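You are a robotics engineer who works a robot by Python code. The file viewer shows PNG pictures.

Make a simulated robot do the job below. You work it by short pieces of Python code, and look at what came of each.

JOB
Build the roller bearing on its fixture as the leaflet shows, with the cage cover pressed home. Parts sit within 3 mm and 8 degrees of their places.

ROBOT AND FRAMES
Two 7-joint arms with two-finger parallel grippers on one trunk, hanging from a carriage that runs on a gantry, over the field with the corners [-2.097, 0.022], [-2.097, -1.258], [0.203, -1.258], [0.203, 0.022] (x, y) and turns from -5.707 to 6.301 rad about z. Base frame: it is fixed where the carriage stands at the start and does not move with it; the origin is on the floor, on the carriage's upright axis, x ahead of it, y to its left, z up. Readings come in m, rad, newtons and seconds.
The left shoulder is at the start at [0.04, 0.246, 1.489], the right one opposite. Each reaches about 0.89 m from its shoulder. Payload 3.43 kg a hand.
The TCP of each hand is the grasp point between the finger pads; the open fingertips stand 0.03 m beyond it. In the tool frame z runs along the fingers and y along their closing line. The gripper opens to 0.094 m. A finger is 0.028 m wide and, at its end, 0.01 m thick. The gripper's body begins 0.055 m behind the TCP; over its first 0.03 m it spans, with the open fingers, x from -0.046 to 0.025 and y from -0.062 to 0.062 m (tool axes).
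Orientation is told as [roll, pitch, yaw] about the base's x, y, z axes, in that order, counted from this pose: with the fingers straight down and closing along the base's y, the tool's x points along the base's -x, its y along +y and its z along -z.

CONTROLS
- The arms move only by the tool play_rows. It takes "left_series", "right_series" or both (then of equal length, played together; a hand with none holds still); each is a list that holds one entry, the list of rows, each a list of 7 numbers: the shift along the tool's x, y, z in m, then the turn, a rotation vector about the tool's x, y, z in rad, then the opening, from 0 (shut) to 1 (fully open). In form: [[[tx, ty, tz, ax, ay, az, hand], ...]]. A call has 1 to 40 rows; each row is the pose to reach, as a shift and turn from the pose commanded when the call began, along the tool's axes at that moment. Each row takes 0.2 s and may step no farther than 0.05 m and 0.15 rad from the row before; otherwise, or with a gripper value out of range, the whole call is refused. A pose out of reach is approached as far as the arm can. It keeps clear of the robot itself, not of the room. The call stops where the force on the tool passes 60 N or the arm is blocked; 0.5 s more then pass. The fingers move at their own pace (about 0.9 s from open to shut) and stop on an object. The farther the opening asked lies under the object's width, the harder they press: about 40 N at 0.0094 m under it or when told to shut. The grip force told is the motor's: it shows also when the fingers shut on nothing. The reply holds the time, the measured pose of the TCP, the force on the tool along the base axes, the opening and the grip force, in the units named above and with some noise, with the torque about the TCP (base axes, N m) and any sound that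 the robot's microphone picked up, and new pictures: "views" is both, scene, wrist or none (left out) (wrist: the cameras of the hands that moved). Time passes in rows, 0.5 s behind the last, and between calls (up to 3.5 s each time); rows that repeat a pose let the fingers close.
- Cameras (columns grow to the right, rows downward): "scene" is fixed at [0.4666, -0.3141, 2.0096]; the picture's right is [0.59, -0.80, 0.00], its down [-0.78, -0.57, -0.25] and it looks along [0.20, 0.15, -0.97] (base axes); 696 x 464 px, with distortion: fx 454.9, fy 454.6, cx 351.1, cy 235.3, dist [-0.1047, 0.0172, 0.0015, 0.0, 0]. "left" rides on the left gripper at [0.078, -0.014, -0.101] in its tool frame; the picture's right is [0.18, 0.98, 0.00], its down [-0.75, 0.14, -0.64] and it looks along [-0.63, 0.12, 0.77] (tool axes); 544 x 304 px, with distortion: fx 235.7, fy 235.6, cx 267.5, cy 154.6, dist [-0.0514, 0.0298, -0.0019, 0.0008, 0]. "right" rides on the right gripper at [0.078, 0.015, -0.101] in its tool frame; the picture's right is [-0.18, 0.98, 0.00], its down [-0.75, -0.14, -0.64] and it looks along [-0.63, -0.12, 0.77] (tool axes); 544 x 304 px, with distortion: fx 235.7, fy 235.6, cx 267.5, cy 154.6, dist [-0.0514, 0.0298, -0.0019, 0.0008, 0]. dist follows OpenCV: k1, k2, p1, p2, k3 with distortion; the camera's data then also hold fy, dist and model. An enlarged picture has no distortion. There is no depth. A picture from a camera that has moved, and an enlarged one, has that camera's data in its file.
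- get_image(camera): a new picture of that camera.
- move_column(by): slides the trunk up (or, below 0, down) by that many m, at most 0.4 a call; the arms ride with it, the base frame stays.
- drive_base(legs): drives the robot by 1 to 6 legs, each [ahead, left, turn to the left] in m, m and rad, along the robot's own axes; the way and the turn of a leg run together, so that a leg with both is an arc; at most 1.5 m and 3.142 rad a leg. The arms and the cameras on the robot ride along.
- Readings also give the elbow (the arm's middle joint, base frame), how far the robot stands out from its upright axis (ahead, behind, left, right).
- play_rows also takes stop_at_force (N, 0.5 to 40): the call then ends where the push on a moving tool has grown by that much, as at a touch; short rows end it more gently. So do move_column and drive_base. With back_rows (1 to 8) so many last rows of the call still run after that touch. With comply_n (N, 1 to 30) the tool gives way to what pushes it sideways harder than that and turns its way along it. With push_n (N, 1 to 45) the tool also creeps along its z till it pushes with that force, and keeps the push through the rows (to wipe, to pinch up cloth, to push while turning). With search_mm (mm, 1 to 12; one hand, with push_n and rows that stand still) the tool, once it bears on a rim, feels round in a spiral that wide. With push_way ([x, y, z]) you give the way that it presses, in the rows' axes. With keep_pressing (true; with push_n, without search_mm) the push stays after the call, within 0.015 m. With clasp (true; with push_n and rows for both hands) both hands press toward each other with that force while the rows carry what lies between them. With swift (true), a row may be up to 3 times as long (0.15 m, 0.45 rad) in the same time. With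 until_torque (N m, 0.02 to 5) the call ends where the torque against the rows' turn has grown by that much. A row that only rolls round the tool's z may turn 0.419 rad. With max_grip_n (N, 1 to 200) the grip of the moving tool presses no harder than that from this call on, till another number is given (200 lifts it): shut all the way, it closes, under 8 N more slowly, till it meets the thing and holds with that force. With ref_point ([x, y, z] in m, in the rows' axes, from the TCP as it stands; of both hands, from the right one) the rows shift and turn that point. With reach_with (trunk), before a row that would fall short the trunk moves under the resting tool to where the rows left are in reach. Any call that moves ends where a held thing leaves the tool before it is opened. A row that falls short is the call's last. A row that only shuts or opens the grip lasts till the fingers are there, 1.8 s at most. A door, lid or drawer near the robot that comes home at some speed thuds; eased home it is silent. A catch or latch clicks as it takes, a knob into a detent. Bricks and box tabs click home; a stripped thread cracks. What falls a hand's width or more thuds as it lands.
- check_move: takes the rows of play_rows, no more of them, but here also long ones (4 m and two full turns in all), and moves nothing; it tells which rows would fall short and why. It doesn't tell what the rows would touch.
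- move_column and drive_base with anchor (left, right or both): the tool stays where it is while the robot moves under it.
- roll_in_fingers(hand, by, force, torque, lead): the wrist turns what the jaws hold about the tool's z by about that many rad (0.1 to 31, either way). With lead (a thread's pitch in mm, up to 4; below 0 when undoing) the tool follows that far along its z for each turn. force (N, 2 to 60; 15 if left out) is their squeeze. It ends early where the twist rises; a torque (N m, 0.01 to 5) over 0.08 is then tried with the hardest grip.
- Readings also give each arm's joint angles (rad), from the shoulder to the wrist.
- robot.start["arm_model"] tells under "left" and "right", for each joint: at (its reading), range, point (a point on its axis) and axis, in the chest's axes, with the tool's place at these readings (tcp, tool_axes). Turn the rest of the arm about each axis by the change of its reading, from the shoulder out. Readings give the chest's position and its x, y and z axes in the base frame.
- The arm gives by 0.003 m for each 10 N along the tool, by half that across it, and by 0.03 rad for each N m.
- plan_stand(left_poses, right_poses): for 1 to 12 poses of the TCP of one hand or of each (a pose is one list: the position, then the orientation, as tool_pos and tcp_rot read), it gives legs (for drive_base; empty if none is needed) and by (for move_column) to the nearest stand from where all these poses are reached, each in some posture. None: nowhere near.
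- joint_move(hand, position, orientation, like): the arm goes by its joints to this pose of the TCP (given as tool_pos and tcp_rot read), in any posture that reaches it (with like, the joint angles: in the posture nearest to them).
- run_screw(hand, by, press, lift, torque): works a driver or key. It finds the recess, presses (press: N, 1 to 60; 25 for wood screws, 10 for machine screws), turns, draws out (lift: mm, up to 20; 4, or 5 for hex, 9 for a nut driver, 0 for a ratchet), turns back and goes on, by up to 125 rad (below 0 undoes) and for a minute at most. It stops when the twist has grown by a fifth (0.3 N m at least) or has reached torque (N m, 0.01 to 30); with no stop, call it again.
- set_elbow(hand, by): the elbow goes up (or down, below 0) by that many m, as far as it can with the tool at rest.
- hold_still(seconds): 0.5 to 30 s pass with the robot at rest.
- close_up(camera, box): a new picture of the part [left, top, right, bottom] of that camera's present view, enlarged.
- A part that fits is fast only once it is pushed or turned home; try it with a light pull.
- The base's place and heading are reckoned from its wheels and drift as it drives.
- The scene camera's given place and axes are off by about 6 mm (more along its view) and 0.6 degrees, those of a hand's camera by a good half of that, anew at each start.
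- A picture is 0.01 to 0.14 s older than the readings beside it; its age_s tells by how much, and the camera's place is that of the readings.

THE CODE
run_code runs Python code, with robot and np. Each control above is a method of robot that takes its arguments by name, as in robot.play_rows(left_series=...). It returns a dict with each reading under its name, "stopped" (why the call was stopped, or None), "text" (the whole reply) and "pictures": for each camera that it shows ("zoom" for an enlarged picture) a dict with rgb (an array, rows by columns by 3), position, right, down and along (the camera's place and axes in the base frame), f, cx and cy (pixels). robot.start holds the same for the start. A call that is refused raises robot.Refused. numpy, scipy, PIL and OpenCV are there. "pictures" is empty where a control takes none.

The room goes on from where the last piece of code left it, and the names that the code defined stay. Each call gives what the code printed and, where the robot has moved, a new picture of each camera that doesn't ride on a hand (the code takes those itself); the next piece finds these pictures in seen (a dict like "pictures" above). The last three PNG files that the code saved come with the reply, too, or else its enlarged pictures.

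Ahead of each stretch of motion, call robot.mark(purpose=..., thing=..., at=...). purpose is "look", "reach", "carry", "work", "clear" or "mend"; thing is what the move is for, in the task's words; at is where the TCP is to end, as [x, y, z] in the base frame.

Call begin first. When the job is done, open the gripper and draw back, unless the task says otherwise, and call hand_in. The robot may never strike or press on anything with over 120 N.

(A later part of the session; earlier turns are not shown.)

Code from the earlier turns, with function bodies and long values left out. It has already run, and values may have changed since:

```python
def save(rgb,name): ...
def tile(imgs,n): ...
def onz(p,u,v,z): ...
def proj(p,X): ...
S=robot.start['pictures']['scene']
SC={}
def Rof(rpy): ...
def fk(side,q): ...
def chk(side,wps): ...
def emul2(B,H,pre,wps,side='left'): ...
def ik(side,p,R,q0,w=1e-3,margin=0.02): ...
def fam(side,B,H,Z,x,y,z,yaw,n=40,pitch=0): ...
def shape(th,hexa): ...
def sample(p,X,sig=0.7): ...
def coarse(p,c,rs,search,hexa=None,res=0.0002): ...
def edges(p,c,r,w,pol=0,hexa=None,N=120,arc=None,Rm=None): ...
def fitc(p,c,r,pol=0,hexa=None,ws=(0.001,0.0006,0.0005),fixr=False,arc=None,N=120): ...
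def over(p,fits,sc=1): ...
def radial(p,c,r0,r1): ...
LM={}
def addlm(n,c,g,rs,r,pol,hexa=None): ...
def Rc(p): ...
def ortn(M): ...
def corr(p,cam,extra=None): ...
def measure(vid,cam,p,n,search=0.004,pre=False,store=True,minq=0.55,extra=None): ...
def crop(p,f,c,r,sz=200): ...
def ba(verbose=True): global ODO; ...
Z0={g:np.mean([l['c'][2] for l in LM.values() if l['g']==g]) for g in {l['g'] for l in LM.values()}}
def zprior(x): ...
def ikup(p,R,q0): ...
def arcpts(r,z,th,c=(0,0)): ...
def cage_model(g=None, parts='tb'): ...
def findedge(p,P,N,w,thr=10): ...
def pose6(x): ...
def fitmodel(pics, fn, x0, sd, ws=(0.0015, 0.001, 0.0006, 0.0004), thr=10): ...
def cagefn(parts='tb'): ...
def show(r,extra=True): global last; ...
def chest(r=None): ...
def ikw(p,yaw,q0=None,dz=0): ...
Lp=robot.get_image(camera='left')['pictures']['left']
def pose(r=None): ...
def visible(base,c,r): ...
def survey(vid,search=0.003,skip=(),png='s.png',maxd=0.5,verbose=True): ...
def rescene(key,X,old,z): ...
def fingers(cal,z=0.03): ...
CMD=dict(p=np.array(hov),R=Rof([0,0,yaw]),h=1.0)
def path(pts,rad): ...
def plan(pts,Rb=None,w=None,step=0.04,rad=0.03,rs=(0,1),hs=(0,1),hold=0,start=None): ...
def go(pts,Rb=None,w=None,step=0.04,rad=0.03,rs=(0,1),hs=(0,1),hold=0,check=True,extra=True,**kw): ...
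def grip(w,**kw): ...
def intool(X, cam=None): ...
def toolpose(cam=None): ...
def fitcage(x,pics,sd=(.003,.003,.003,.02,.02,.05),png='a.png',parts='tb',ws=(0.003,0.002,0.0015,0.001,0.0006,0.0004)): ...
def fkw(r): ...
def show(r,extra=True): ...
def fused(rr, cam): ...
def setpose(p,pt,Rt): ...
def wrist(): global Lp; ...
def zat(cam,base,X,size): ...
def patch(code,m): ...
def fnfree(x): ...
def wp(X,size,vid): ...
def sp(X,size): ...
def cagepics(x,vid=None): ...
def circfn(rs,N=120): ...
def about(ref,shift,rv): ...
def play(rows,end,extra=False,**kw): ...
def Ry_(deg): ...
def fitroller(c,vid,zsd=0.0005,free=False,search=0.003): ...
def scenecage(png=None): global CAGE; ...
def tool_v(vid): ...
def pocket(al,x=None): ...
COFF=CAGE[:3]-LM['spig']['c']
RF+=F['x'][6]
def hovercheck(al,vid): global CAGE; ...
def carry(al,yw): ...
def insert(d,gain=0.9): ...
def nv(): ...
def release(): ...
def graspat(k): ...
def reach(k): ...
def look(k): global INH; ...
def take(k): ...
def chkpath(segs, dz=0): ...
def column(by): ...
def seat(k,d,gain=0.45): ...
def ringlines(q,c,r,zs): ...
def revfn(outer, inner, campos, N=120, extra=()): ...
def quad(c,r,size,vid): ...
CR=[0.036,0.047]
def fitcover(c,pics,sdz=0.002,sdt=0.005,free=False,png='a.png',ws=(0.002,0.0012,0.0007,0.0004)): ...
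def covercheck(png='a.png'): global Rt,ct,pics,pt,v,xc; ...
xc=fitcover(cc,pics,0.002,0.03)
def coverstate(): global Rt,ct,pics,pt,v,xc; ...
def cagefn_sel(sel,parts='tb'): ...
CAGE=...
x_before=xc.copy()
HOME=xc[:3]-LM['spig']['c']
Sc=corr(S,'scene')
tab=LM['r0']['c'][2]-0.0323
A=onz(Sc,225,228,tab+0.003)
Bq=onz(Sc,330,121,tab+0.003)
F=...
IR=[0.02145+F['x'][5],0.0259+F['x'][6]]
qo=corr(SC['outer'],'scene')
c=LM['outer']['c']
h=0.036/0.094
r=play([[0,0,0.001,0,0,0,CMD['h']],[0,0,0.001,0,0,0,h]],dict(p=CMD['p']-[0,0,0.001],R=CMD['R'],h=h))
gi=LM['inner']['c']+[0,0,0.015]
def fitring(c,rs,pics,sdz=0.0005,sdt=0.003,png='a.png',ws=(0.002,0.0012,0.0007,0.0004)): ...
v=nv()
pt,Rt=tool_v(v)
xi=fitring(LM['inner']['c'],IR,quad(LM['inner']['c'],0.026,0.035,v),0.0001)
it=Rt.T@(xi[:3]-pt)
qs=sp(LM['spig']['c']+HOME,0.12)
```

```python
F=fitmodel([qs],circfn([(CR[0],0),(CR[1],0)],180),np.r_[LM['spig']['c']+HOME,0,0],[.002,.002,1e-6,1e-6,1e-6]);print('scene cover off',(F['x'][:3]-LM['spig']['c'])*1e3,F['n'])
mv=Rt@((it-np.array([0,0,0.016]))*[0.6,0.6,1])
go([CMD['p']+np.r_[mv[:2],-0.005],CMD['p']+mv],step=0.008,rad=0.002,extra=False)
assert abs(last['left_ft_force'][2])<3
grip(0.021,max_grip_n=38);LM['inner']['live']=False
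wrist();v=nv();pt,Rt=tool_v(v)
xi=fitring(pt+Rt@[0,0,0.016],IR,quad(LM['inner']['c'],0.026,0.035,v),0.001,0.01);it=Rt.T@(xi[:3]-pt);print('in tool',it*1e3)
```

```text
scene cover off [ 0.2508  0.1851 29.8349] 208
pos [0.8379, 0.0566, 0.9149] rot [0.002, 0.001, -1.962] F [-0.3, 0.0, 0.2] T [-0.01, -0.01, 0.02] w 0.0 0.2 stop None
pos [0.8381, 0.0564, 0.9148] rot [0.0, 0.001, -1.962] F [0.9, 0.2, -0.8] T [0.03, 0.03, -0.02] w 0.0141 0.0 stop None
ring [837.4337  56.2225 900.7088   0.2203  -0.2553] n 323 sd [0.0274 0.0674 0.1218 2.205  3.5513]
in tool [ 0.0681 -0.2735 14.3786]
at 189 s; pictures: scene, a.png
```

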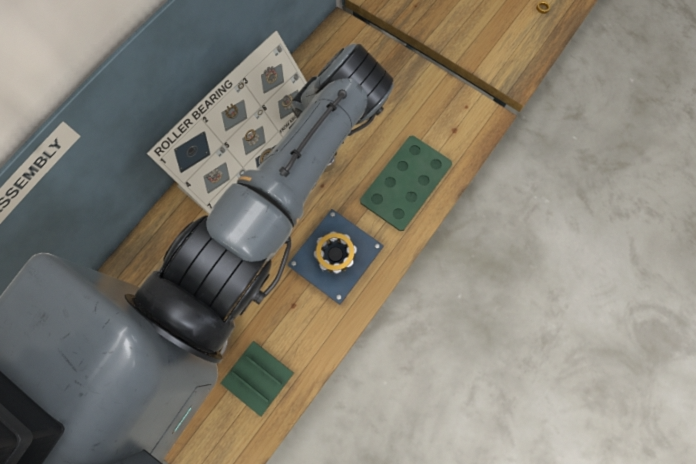

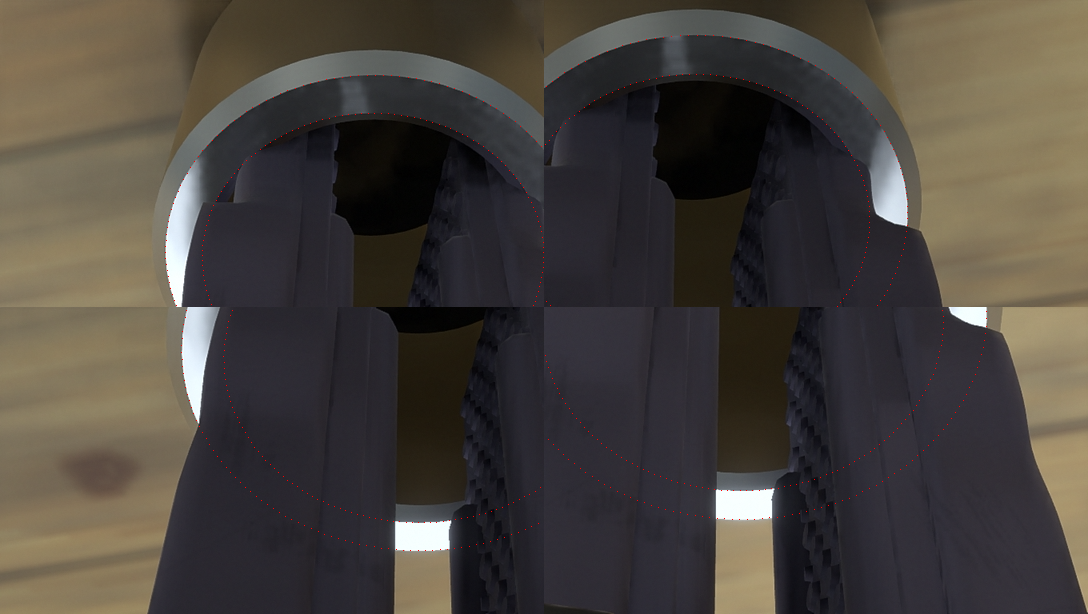

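```python
plate=LM['spig']['c'][2]-0.0117
ti=np.r_[LM['spig']['c'][:2],plate+0.042]-CMD['R']@it
robot.mark(purpose='carry',thing='inner ring',at=ti.tolist())
CMD['p']=CMD['p']+[0.0007,0,-0.0008]
CMD['h']=0.0245/0.094
go([CMD['p']+[0,0,0.008]],step=0.004,extra=False)
wrist();v=nv();pt,Rt=tool_v(v)
xi=fitring(pt+Rt@it,IR,quad(pt+Rt@it,0.026,0.035,v),0.001,0.01);it2=Rt.T@(xi[:3]-pt);print('in tool',it2*1e3)
assert np.linalg.norm(it2-it)<0.0008 and last['left_ft_force'][2]<-2
go([np.r_[CMD['p'][:2],0.985],ti+[0,0,0.065],ti+[0,0,0.0405]],step=0.03,rad=[0.03,0.015])
def ringcheck(rs,r,size,hgt):
    global v,pt,Rt,xi,it
    v=nv();survey(v,png=None,skip=('spig',));ba(False);pt,Rt=tool_v(v)
    xi=fitring(pt+Rt@it,rs,quad(pt+Rt@it,r,size,v),0.001,0.02);it=Rt.T@(xi[:3]-pt);print('in tool',it*1e3)
    d=np.r_[LM['spig']['c'][:2],LM['spig']['c'][2]-0.0117]-(xi[:3]+pose6(np.r_[xi,0])@[0,0,-hgt]);print('bottom to go',d*1e3,'top off',(xi[:3]-LM['spig']['c'])*1e3,'CMD',CMD['p'],pt)
    return d
d=ringcheck(IR,0.026,0.035,0.042);save(over(Lp,[],2),'l.png');save(sp(xi[:3]-[0,0,0.03],0.12)['rgb'],'c.png')
```

```text
pos [0.8359, 0.0557, 0.9229] rot [0.0, 0.001, -1.964] F [-0.1, -0.1, -3.5] T [-0.02, -0.03, 0.0] w 0.0162 0.0 stop None
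ring [835.8681  55.9685 907.9541   0.4663   0.0224] n 318 sd [0.0268 0.0698 0.125  2.2385 3.6934]
in tool [ 0.064   0.2044 14.3592]
pos [0.6427, -0.128, 0.9724] rot [0.0, 0.001, -1.962] F [-0.1, 0.3, -3.7] T [0.0, 0.0, -0.04] w 0.0166 0.0 stop None
  q [-0.087, 1.681, -1.442, 2.169, -0.045, -0.489, 1.155] elb [0.7861, -0.1121, 1.4956] chest [0.197, -0.1007, 1.4892] t 203.1
v67 b1(-0.6,-0.1 r5.23 q0.92) t1(-0.7,0.0 r14.90 q0.97)
BA n 231 median mm 0.037 bad [('S', 't1', 0.37)]
 left [-2.0928  1.1935  4.1359 -6.5543 -1.3964 -2.9123] sd [0.1226 0.6507 0.7917 0.643  0.5074 0.5251]
 spig [ 642.8976 -127.5748  887.3709] [0.0977 0.1014]
ring [ 643.518  -127.8515  957.8215   -0.5087   -2.6388] n 319 sd [0.0267 0.0718 0.128  2.3117 3.7507]
in tool [ 0.0535  0.1887 14.4753]
bottom to go [ -0.7312   0.2981 -40.1508] top off [ 0.6204 -0.2767 70.4506] CMD [ 0.6431 -0.1277  0.9726] [ 0.6433 -0.1278  0.9723]
at 210 s; pictures: scene, a.png, l.png, c.png
```

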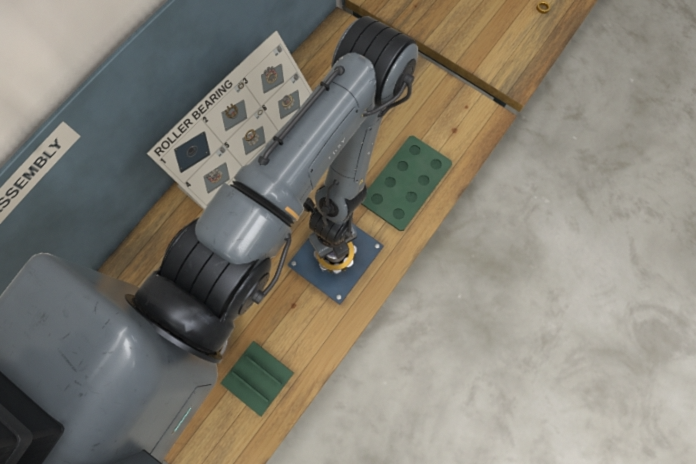

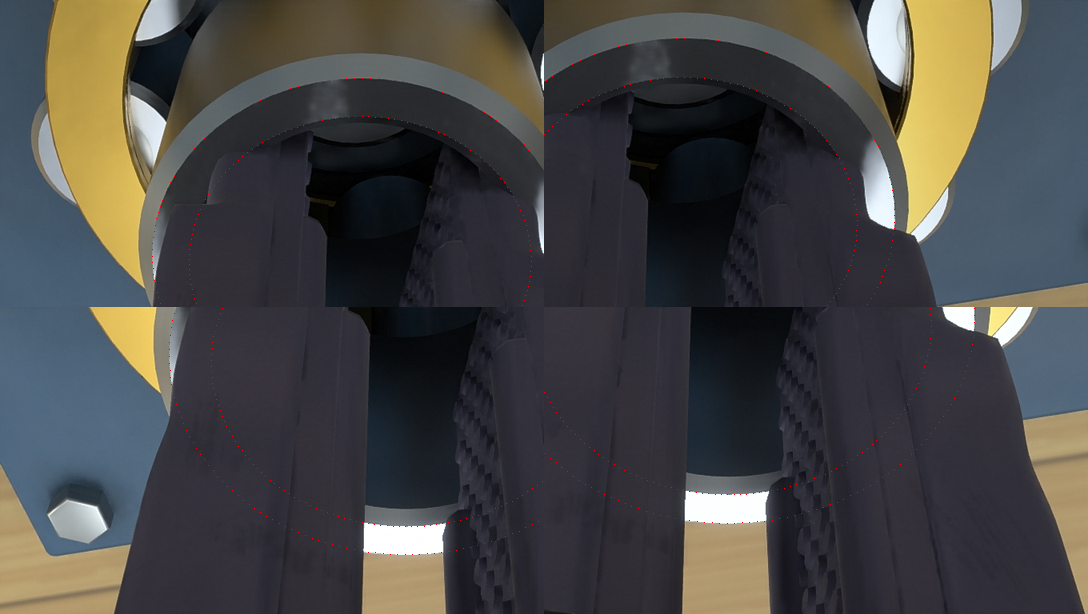

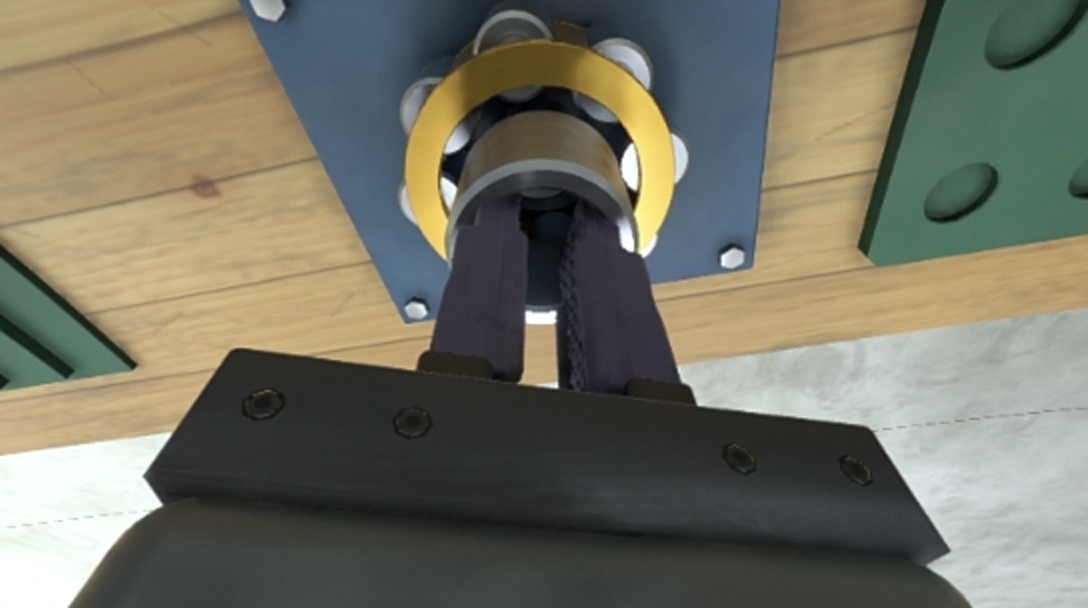

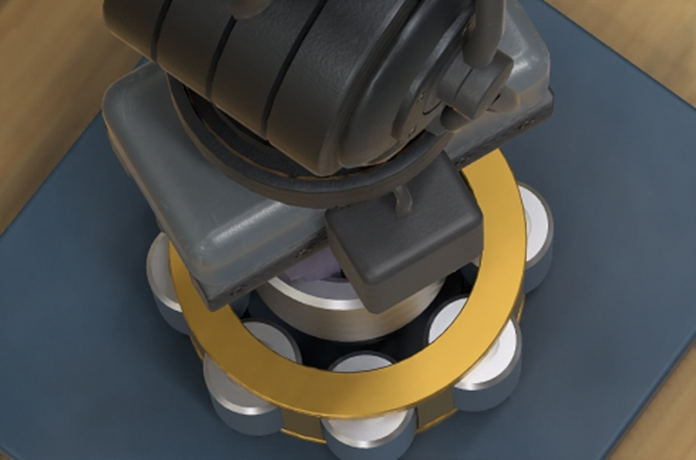

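```python
cc=LM['spig']['c']+HOME
xcv=fitcover(cc,quad(cc,0.047,0.055,v),0.0002,0.002,png=None);print('ring-cover',(xi[:2]-xcv[:2])*1e3)
p=CMD['p']+np.r_[0.55*d[:2],0]
go([p-[0,0,0.002],p+[0,0,d[2]-0.001]],step=0.004,rad=0.001,stop_at_force=10,extra=False)
d=ringcheck(IR,0.026,0.035,0.042)
xcv=fitcover(cc,quad(cc,0.047,0.055,v),0.002,0.02,png='b.png');print('cover - home',(xcv[:3]-LM['spig']['c']-HOME)*1e3)
save(over(Lp,[],2),'l.png')
```

```text
cover [ 642.9913 -127.9983  916.9329    0.1903    0.4099   -0.       -0.    ] n 297 sd [0.0205 0.0279 0.0744 1.7008 1.5238]
ring-cover [0.5267 0.1469]
pos [0.6438, -0.1281, 0.9316] rot [0.0, 0.001, -1.962] F [0.3, 0.4, -1.7] T [-0.02, -0.02, -0.01] w 0.0167 0.1 stop None
v68 b1(0.3,0.7 r5.23 q0.87) b3(0.7,0.0 r5.30 q0.77) t1(0.2,0.7 r14.87 q0.95)
BA n 234 median mm 0.037 bad [('S', 't1', 0.38)]
 left [-2.0955  1.205   4.1222 -6.5364 -1.4173 -2.895 ] sd [0.1224 0.6506 0.7916 0.6405 0.5071 0.5249]
 spig [ 642.9017 -127.5709  887.3741] [0.0974 0.1011]
ring [ 642.4033 -127.8189  917.2074    1.4702   -0.0937] n 315 sd [0.0274 0.0719 0.1284 2.2696 3.8041]
in tool [ 0.0387  0.1767 14.4423]
bottom to go [0.4945 0.1862 0.4667] top off [-0.4984 -0.248  29.8333] CMD [ 0.6427 -0.1276  0.9314] [ 0.6422 -0.1278  0.9316]
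cover [ 642.8917 -127.7108  917.3697    6.0903    1.8183   -0.0001    0.0001] n 362 sd [0.0254 0.0314 0.0595 1.4854 1.5937]
cover - home [-0.0919  0.0184  0.1607]
at 227 s; pictures: scene, a.png, b.png, l.png
```

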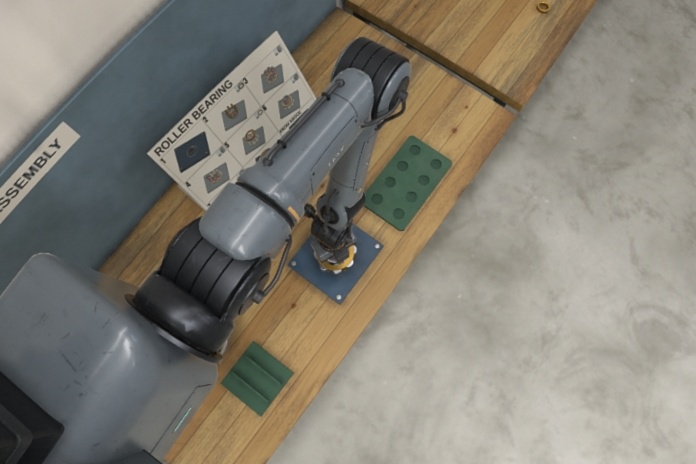

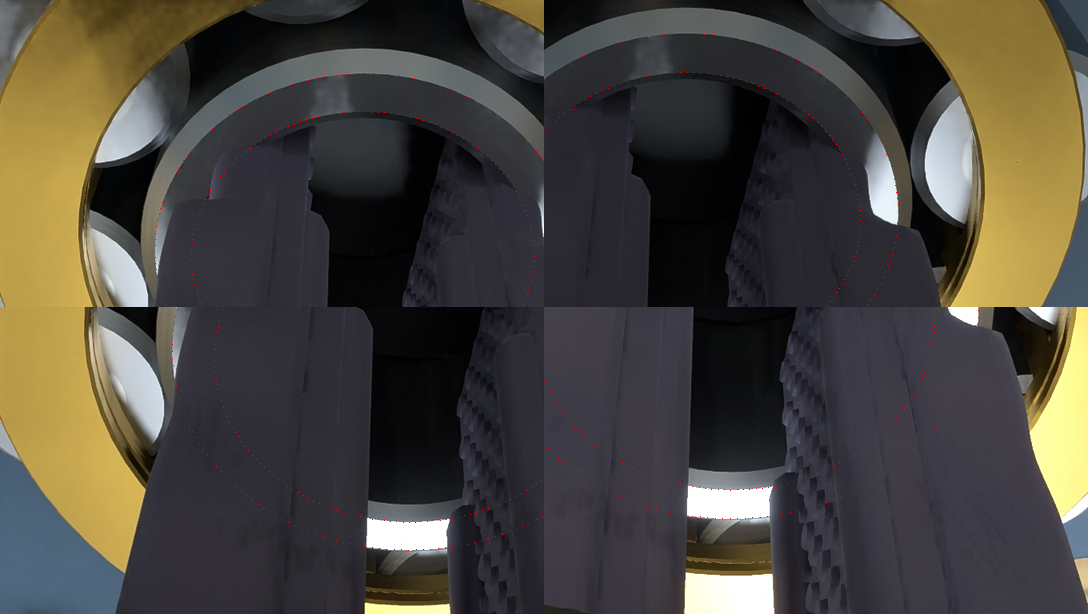

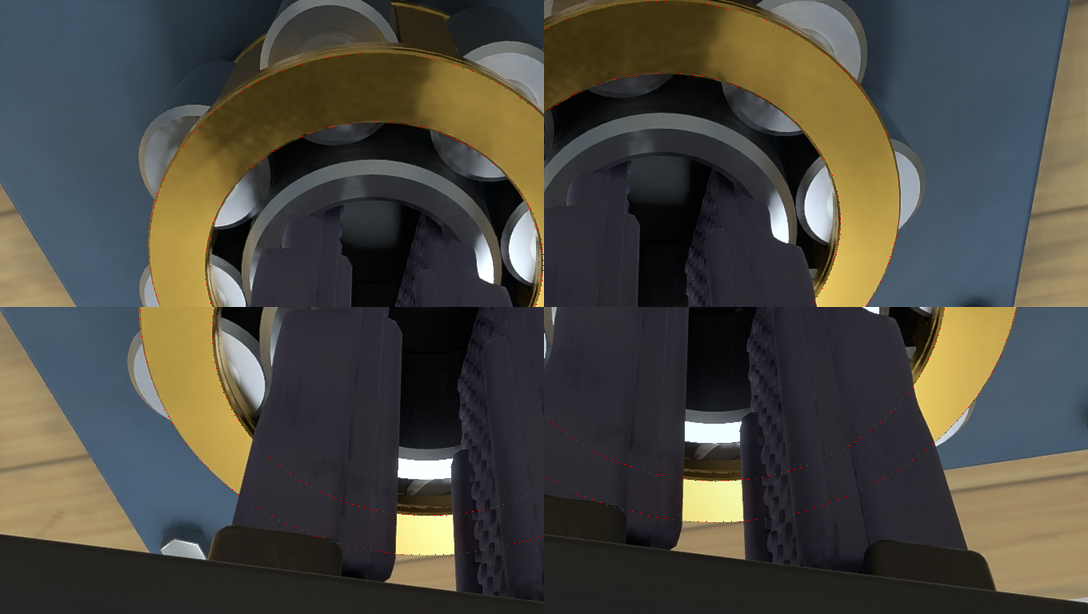

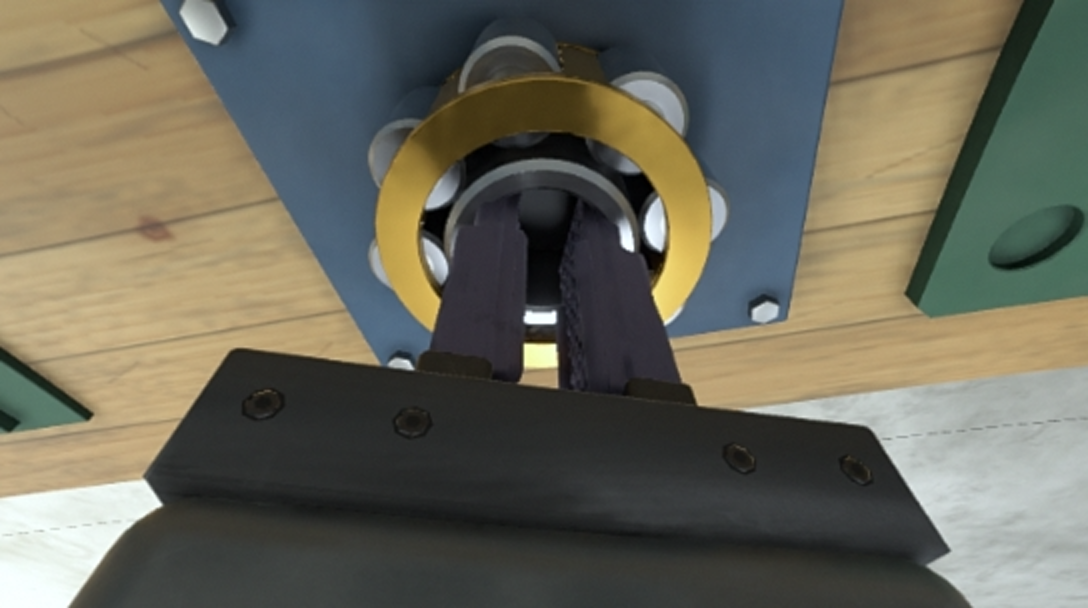

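```python
qo=corr(SC['outer'],'scene');uvo=proj(qo,LM['outer']['c'])[0];LM['outer']['c']=onz(qo,*uvo,LM['inner']['c'][2]);Z0['outer']=Z0['roll']+0.0098
F=fitmodel([qo],circfn([(0.05755,0),(0.0623,0)]),np.r_[LM['outer']['c'],0,0,0,0],[.001,.001,1e-6,1e-6,1e-6,.001,.001],ws=(0.0008,0.0005));print(F['x']*1e3,F['n'])
OR=[0.05755+F['x'][5],0.0623+F['x'][6]];LM['outer']['rs']=OR;LM['outer']['r']=OR[0]
print(radial(qo,LM['outer']['c']-[0,0,0.0025],0.053,0.057),radial(qo,LM['outer']['c']-[0,0,0.0395],0.053,0.057))
go_=LM['outer']['c']+[0,0,0.023]
def track(pts):
    c,Rch=chest();q_=np.array(last['left_joint angles']);p0=CMD['p'];y0=-112.5
    for p,y in pts:
        for s in np.linspace(0.1,1,10):
            q_,e=ik('left',Rch.T@(p0+(np.array(p)-p0)*s-c),Rch.T@Ry_(y0+(y-y0)*s),q_)
        J=c+fk('left',q_)[2]@Rch.T;print(np.round(q_,2),'%.4f'%e,'elbow',np.round(J[3],2));p0=np.array(p);y0=y
for yw in (-112.5,):
    pts=[(np.r_[CMD['p'][:2],0.975],-112.5),(go_+[0,0,0.035],yw),(go_,yw),(go_+[0,0,0.03],yw),((0.52,-0.085,0.995),yw),((0.643,-0.1276,0.995),-112.5),((0.643,-0.1276,0.948),-112.5)]
    print(yw,chkpath(pts));track(pts)
```

```text
[276.1719   2.1257 901.2513  -0.      -0.      -0.2366  -0.2383] 223
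[(np.float64(54.85), 1.5)] [(np.float64(54.85), 1.0)]
-112.5 every row is in reach
[-0.09  1.69 -1.44  2.18 -0.04 -0.49  1.16] 0.0000 elbow [ 0.79 -0.11  1.5 ]
[-0.69  0.46 -1.46  2.01  1.45 -0.92 -0.42] 0.0000 elbow [0.56 0.08 1.24]
[-0.66  0.47 -1.43  1.91  1.25 -0.95 -0.22] 0.0000 elbow [0.56 0.07 1.24]
[-0.69  0.46 -1.45  2.    1.42 -0.93 -0.39] 0.0000 elbow [0.56 0.08 1.24]
[-0.55  1.49 -1.21  2.39  0.29 -0.87  0.87] 0.0000 elbow [ 0.78 -0.09  1.44]
[-0.47  1.77 -1.12  2.24  0.03 -0.49  1.2 ] 0.0000 elbow [ 0.78 -0.14  1.52]
[-0.45  1.61 -1.09  2.1  -0.04 -0.49  1.16] 0.0000 elbow [ 0.78 -0.11  1.47]
at 229 s; pictures: scene
```

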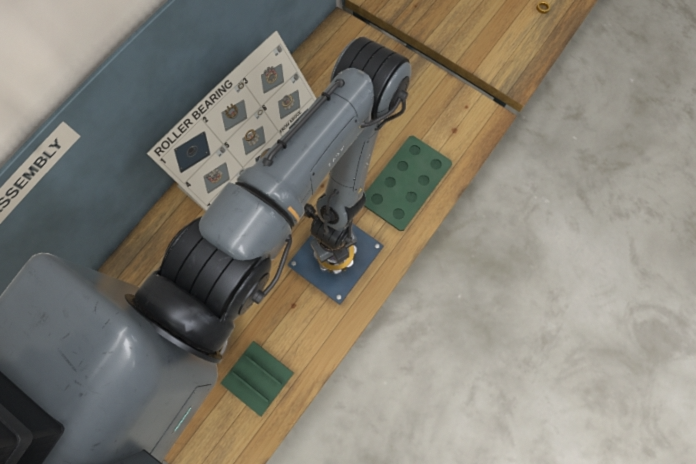

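```python
robot.mark(purpose='clear',thing='inner ring',at=[0.6428,-0.1277,0.965])
r=grip(0)
robot.mark(purpose='reach',thing='outer ring',at=go_.tolist())
go([np.r_[CMD['p'][:2],0.982],go_+[0,0,0.04],go_+[0,0,0.016]],Ry_(-112.5),w=0.078,rad=0.02,hs=(0.2,0.7))
v=nv();survey(v,png=None);ba(False);pt,Rt=tool_v(v)
xi=fitring(LM['outer']['c'],OR,quad(LM['outer']['c'],0.062,0.07,v),0.001);it=Rt.T@(xi[:3]-pt);print('in tool',it*1e3)
qs=sp(LM['spig']['c']+HOME,0.12);save(over(qs,[],2),'c.png');save(over(Lp,[],2),'l.png')
```

```text
pos [0.6419, -0.1275, 0.9307] rot [0.0, 0.001, -1.964] F [-0.5, 0.4, -0.3] T [-0.01, 0.01, 0.0] w 0.0002 29.4 stop None
pos [0.277, 0.003, 0.9396] rot [0.004, -0.002, -1.963] F [-1.0, 0.0, -0.4] T [-0.03, 0.01, -0.03] w 0.0779 0.1 stop None
  q [-0.775, 0.443, -1.326, 1.965, 1.281, -0.883, -0.36] elb [0.5496, 0.0981, 1.2566] chest [0.1972, -0.1008, 1.4887] t 233.9
v69 outer(-0.1,0.9 r56.88 q0.62)
BA n 235 median mm 0.037 bad [('S', 't1', 0.38)]
 left [-2.0956  1.2039  4.1217 -6.5383 -1.4163 -2.8984] sd [0.1223 0.6505 0.7915 0.64   0.5063 0.5215]
 spig [ 642.9008 -127.571   887.3717] [0.0967 0.101 ]
ring [276.1086   2.387  900.6207  -0.1893   1.1696] n 382 sd [0.028  0.0219 0.0581 1.0955 1.0869]
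in tool [-0.4224 -0.246  39.4263]
at 234 s; pictures: scene, a.png, c.png, l.png
```

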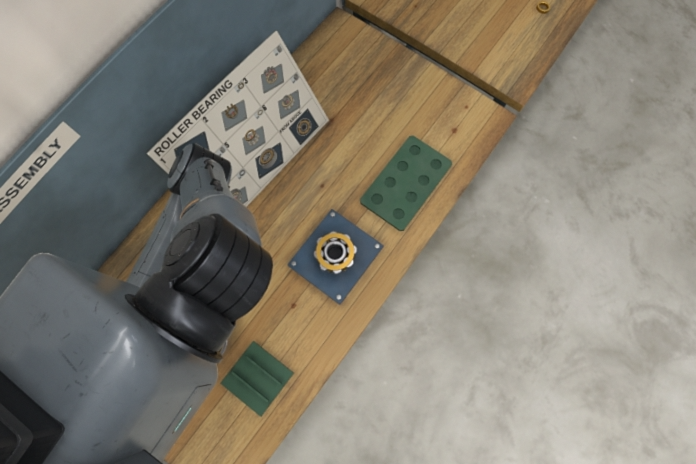

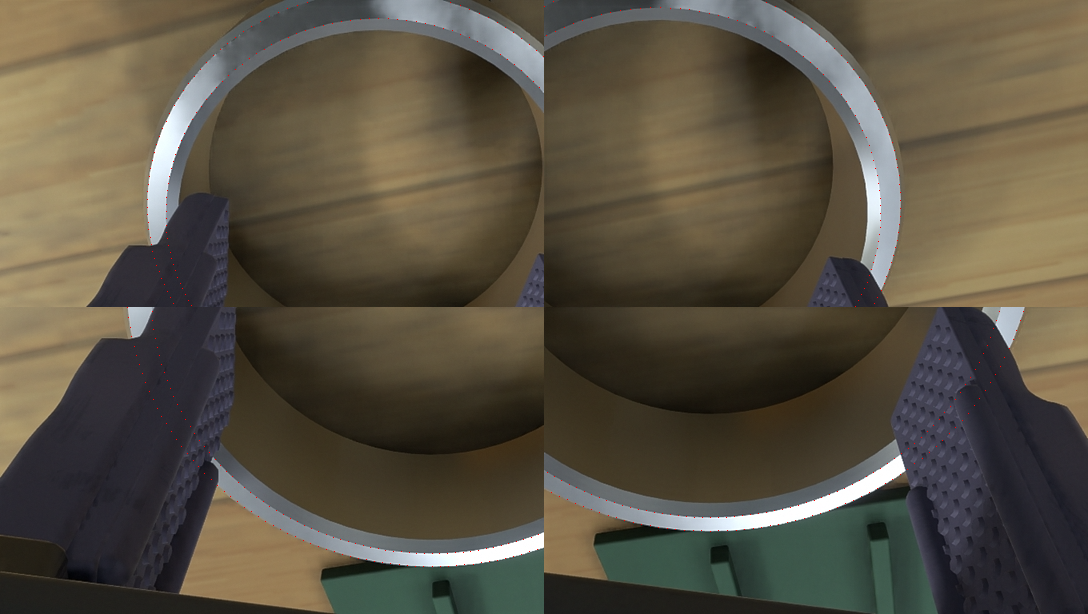

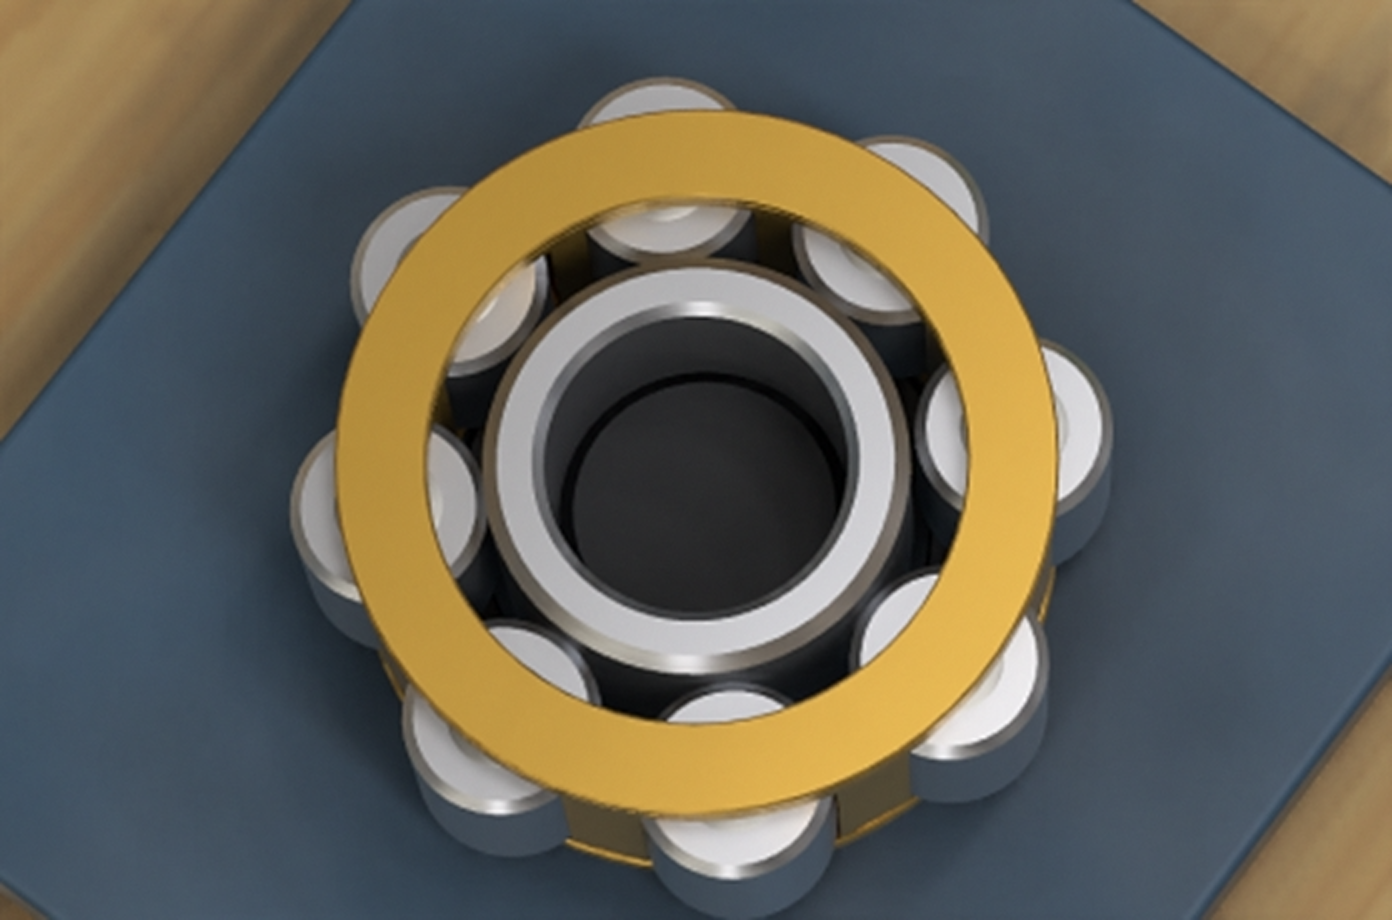

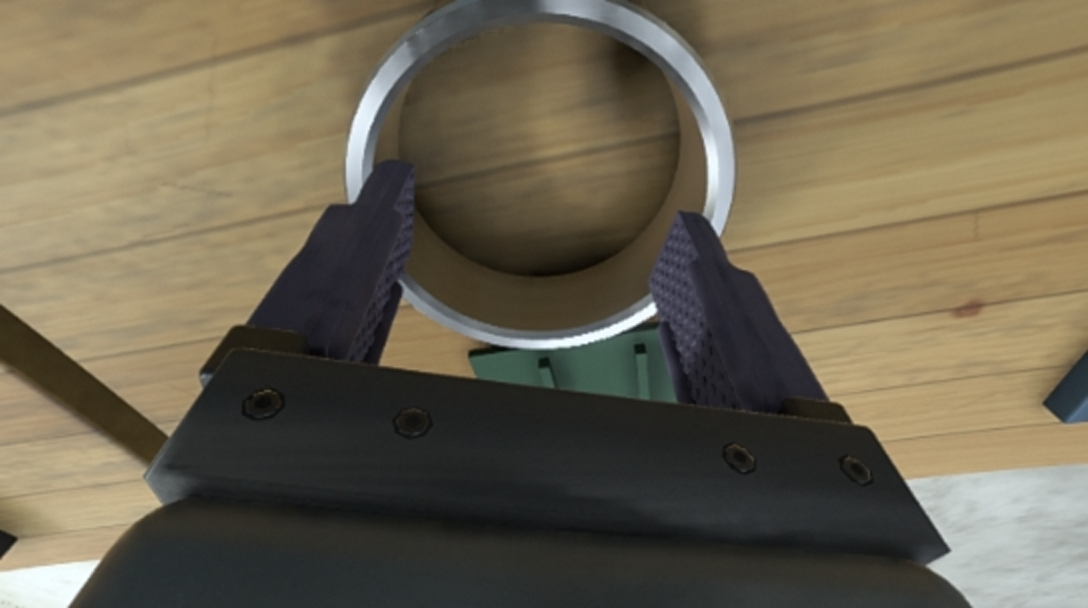

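```python
def rollers_scene():
    out=[]
    for al in range(0,360,45):
        c=pocket(al,np.r_[LM['spig']['c']+COFF,0,0,CAGE[5]])-[0,0,0.0003]
        F=fitmodel([sp(c,0.045)],circfn([(RF,0)],180),np.r_[c,0,0],[.001,.001,1e-6,1e-6,1e-6],ws=(0.0013,0.001,0.0006,0.0004))
        o=F['x'][:2]-LM['spig']['c'][:2];out.append(o)
        print(al,'rho %.2f ang %.1f n %d'%(np.linalg.norm(o)*1e3,(np.degrees(np.arctan2(o[1],o[0]))-al+180)%360-180,F['n']),end=' | ')
    print();return np.array(out)
RO=rollers_scene()
mv=Rt@((it-np.array([0,0,0.0225]))*[0.6,0.6,1])
go([CMD['p']+np.r_[mv[:2],-0.005],CMD['p']+mv],step=0.007,rad=0.002,extra=False)
assert abs(last['left_ft_force'][2])<3
r=grip(0.094,max_grip_n=200);LM['outer']['live']=False
def inhand():
    global v,pt,Rt,xi
    wrist();v=nv();pt,Rt=tool_v(v)
    xi=fitring(pt+Rt@it,OR,quad(pt+Rt@it,0.062,0.07,v),0.002,0.02,ws=(0.0022,0.0018,0.0012,0.0007,0.0004));o=Rt.T@(xi[:3]-pt);print('in tool',o*1e3);return o
it=np.array([0,0,0.0225]);it=inhand()
assert r['left_grip_width']<0.0905 and it[2]<0.0242
go([CMD['p']+[0,0,0.008]],step=0.003,extra=False)
it2=inhand()
```

```text
0 rho 41.28 ang -0.8 n 114 | 45 rho 41.23 ang -1.2 n 115 | 90 rho 42.14 ang -1.1 n 113 | 135 rho 40.84 ang -1.3 n 118 | 180 rho 41.61 ang -1.1 n 115 | 225 rho 41.63 ang -1.4 n 114 | 270 rho 41.82 ang -1.3 n 115 | 315 rho 41.81 ang -0.7 n 122 | 
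pos [0.2763, 0.0037, 0.9237] rot [0.004, -0.003, -1.963] F [0.3, 0.6, -0.3] T [-0.02, -0.03, -0.01] w 0.0779 0.0 stop None
pos [0.2767, 0.0024, 0.9237] rot [0.002, -0.003, -1.961] F [-1.2, 1.7, -0.9] T [0.05, -0.47, 0.12] w 0.0867 0.0 stop None
ring [276.713    2.8545 901.1281   1.4642   0.0351] n 383 sd [0.03   0.0222 0.0587 1.0974 1.0305]
in tool [ 0.1332  0.1439 22.4882]
pos [0.2758, 0.0023, 0.9291] rot [0.004, -0.003, -1.963] F [-0.5, 0.2, -9.8] T [-0.04, -0.03, 0.0] w 0.0867 0.1 stop None
ring [275.7983   2.0704 906.4249   2.1499  -0.8807] n 382 sd [0.0299 0.0223 0.059  1.0981 1.02  ]
in tool [ 0.123   0.1326 22.4822]
at 248 s; pictures: scene, a.png
```

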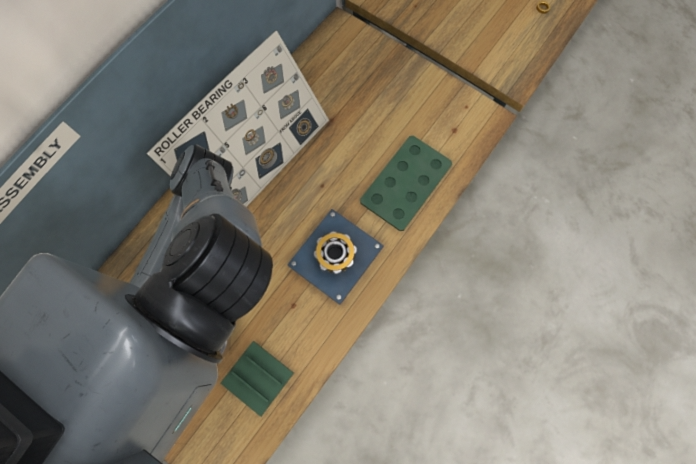

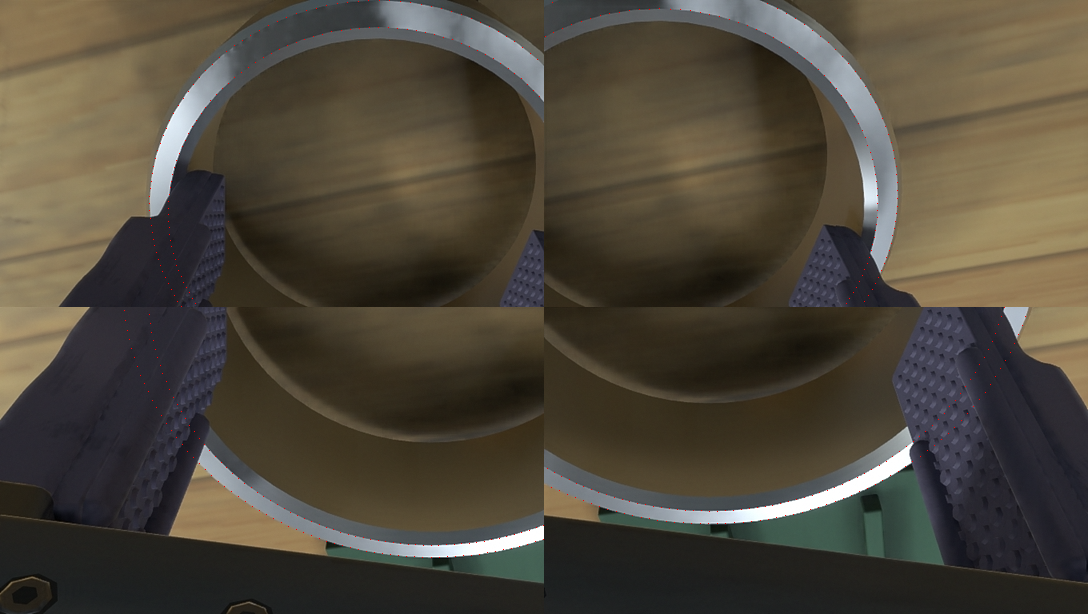

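```python
it=it2;print(CMD['p'])
to=np.r_[LM['spig']['c'][:2],0.9490]
robot.mark(purpose='carry',thing='outer ring',at=to.tolist())
go([np.r_[CMD['p'][:2]+[0.005,-0.002],0.957],[0.50,-0.077,0.998],np.r_[to[:2],0.998],np.r_[to[:2],0.984]],step=0.024,rad=[0.02,0.04,0.01])
def ringcheck2():
    global v,pt,Rt,xi,it,xcv
    v=nv();survey(v,png=None,skip=('spig',));ba(False);pt,Rt=tool_v(v)
    xi=fitring(pt+Rt@it,OR,quad(pt+Rt@it,0.062,0.07,v),0.002,0.02);it=Rt.T@(xi[:3]-pt);print('in tool',it*1e3)
    d=np.r_[LM['spig']['c'][:2],LM['spig']['c'][2]-0.0121]-(xi[:3]+pose6(np.r_[xi,0])@[0,0,-0.042]);print('bottom to go',d*1e3,'CMD',CMD['p'],pt)
    cc=LM['spig']['c']+HOME;xcv=fitcover(cc,quad(cc,0.047,0.055,v),0.002,0.02,png='b.png',ws=(0.0015,0.001,0.0007,0.0004));print('cover - home',(xcv[:3]-cc)*1e3)
    save(over(Lp,[],2),'l.png');return d
d=ringcheck2()
```

```text
[0.2759 0.0019 0.9313]
pos [0.6417, -0.1271, 0.9812] rot [0.0, -0.005, -1.965] F [0.7, 1.1, -10.9] T [0.03, 0.01, -0.01] w 0.0867 0.0 stop None
  q [-0.674, 1.747, -0.934, 2.201, 0.052, -0.492, 1.201] elb [0.7841, -0.1429, 1.5038] chest [0.1967, -0.1007, 1.4892] t 253.7
v72 t1(-1.0,0.4 r14.87 q0.94)
BA n 236 median mm 0.038 bad [('S', 't1', 0.38)]
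 left [-2.0939  1.2016  4.1324 -6.5356 -1.3987 -2.8889] sd [0.1223 0.6504 0.7914 0.6394 0.506  0.5214]
 spig [ 642.8953 -127.5729  887.3599] [0.0966 0.1008]
ring [ 642.1338 -126.9415  959.1218    0.3637    1.6746] n 368 sd [0.0312 0.0236 0.0616 1.1637 1.0554]
in tool [-0.151   0.1505 22.6934]
bottom to go [  0.8319  -0.6466 -41.862 ] CMD [ 0.6429 -0.1276  0.984 ] [ 0.6421 -0.1266  0.9818]
cover [ 643.18   -127.9746  917.0491    6.2462    0.9292   -0.        0.    ] n 473 sd [0.0237 0.0313 0.0804 1.7047 1.7309]
cover - home [ 0.2028 -0.2434 -0.1458]
at 262 s; pictures: scene, a.png, b.png, l.png
```

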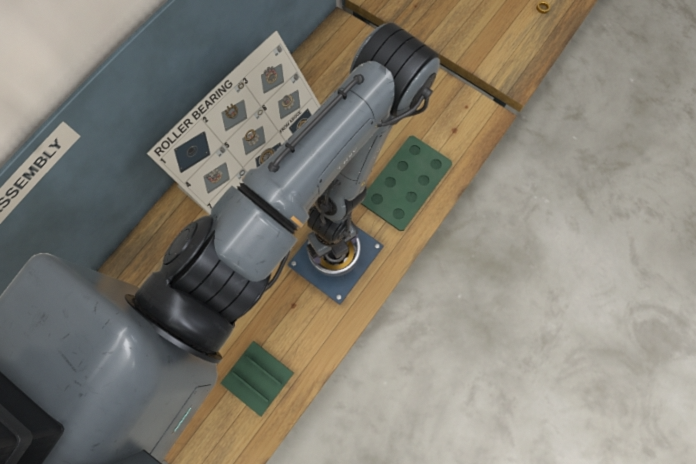

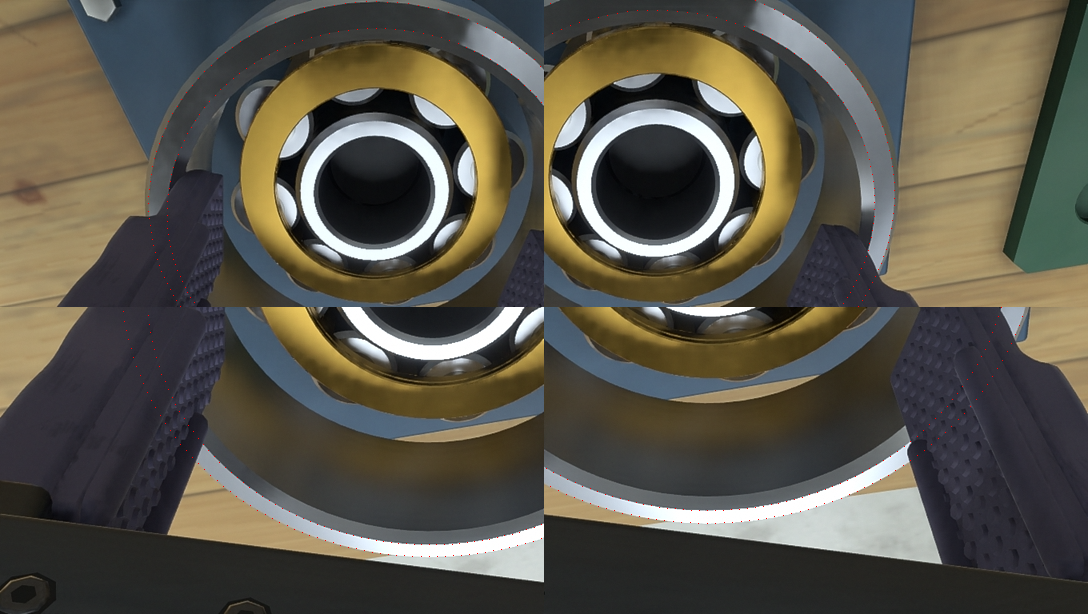

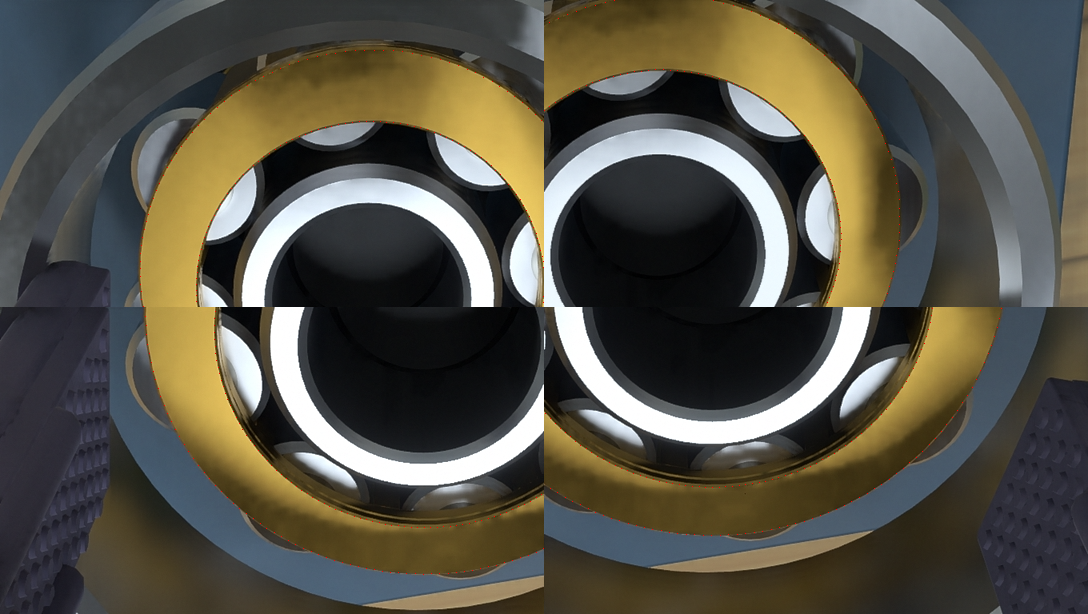

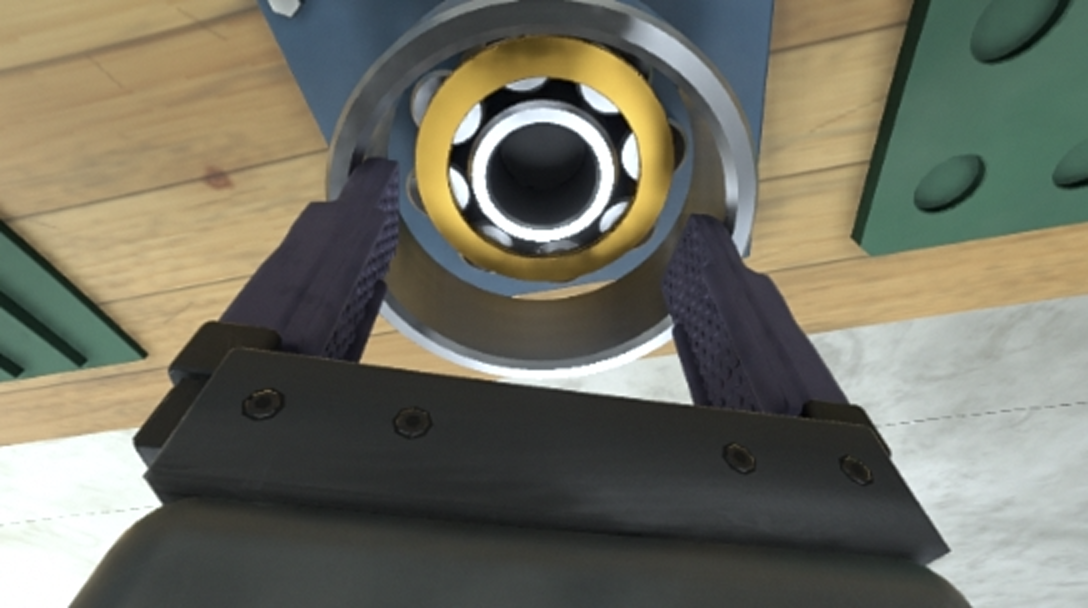

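```python
p=CMD['p']+[0.0005,-0.0004,0]
go([p-[0,0,0.002],p-[0,0,0.0342]],step=0.003,rad=0.001,stop_at_force=12,extra=False)
d=ringcheck2()
```

```text
pos [0.6426, -0.1293, 0.9476] rot [0.002, -0.005, -1.965] F [-0.1, -0.7, -7.6] T [0.03, 0.05, 0.0] w 0.0867 0.1 stop None
v73 b2(0.1,0.1 r5.28 q0.63) t1(-0.3,-0.4 r14.91 q0.95)
BA n 238 median mm 0.038 bad [('S', 't1', 0.37)]
 left [-2.091   1.2033  4.1216 -6.5542 -1.3963 -2.9134] sd [0.1223 0.6503 0.7912 0.639  0.5058 0.521 ]
 spig [ 642.8969 -127.5773  887.3674] [0.0964 0.1006]
ring [ 642.5464 -128.5618  925.3605    0.832     2.206 ] n 371 sd [0.0305 0.023  0.0612 1.1488 1.0344]
in tool [-0.1497  0.1667 22.7229]
bottom to go [ 0.4432  0.9495 -8.0932] CMD [ 0.6434 -0.128   0.9498] [ 0.6425 -0.1283  0.9481]
cover [ 642.8901 -127.8035  917.0348    1.5257   -0.2404   -0.0001    0.0001] n 450 sd [0.0267 0.0338 0.0706 1.4648 1.4921]
cover - home [-0.0887 -0.0678 -0.1675]
at 276 s; pictures: scene, a.png, b.png, l.png
```

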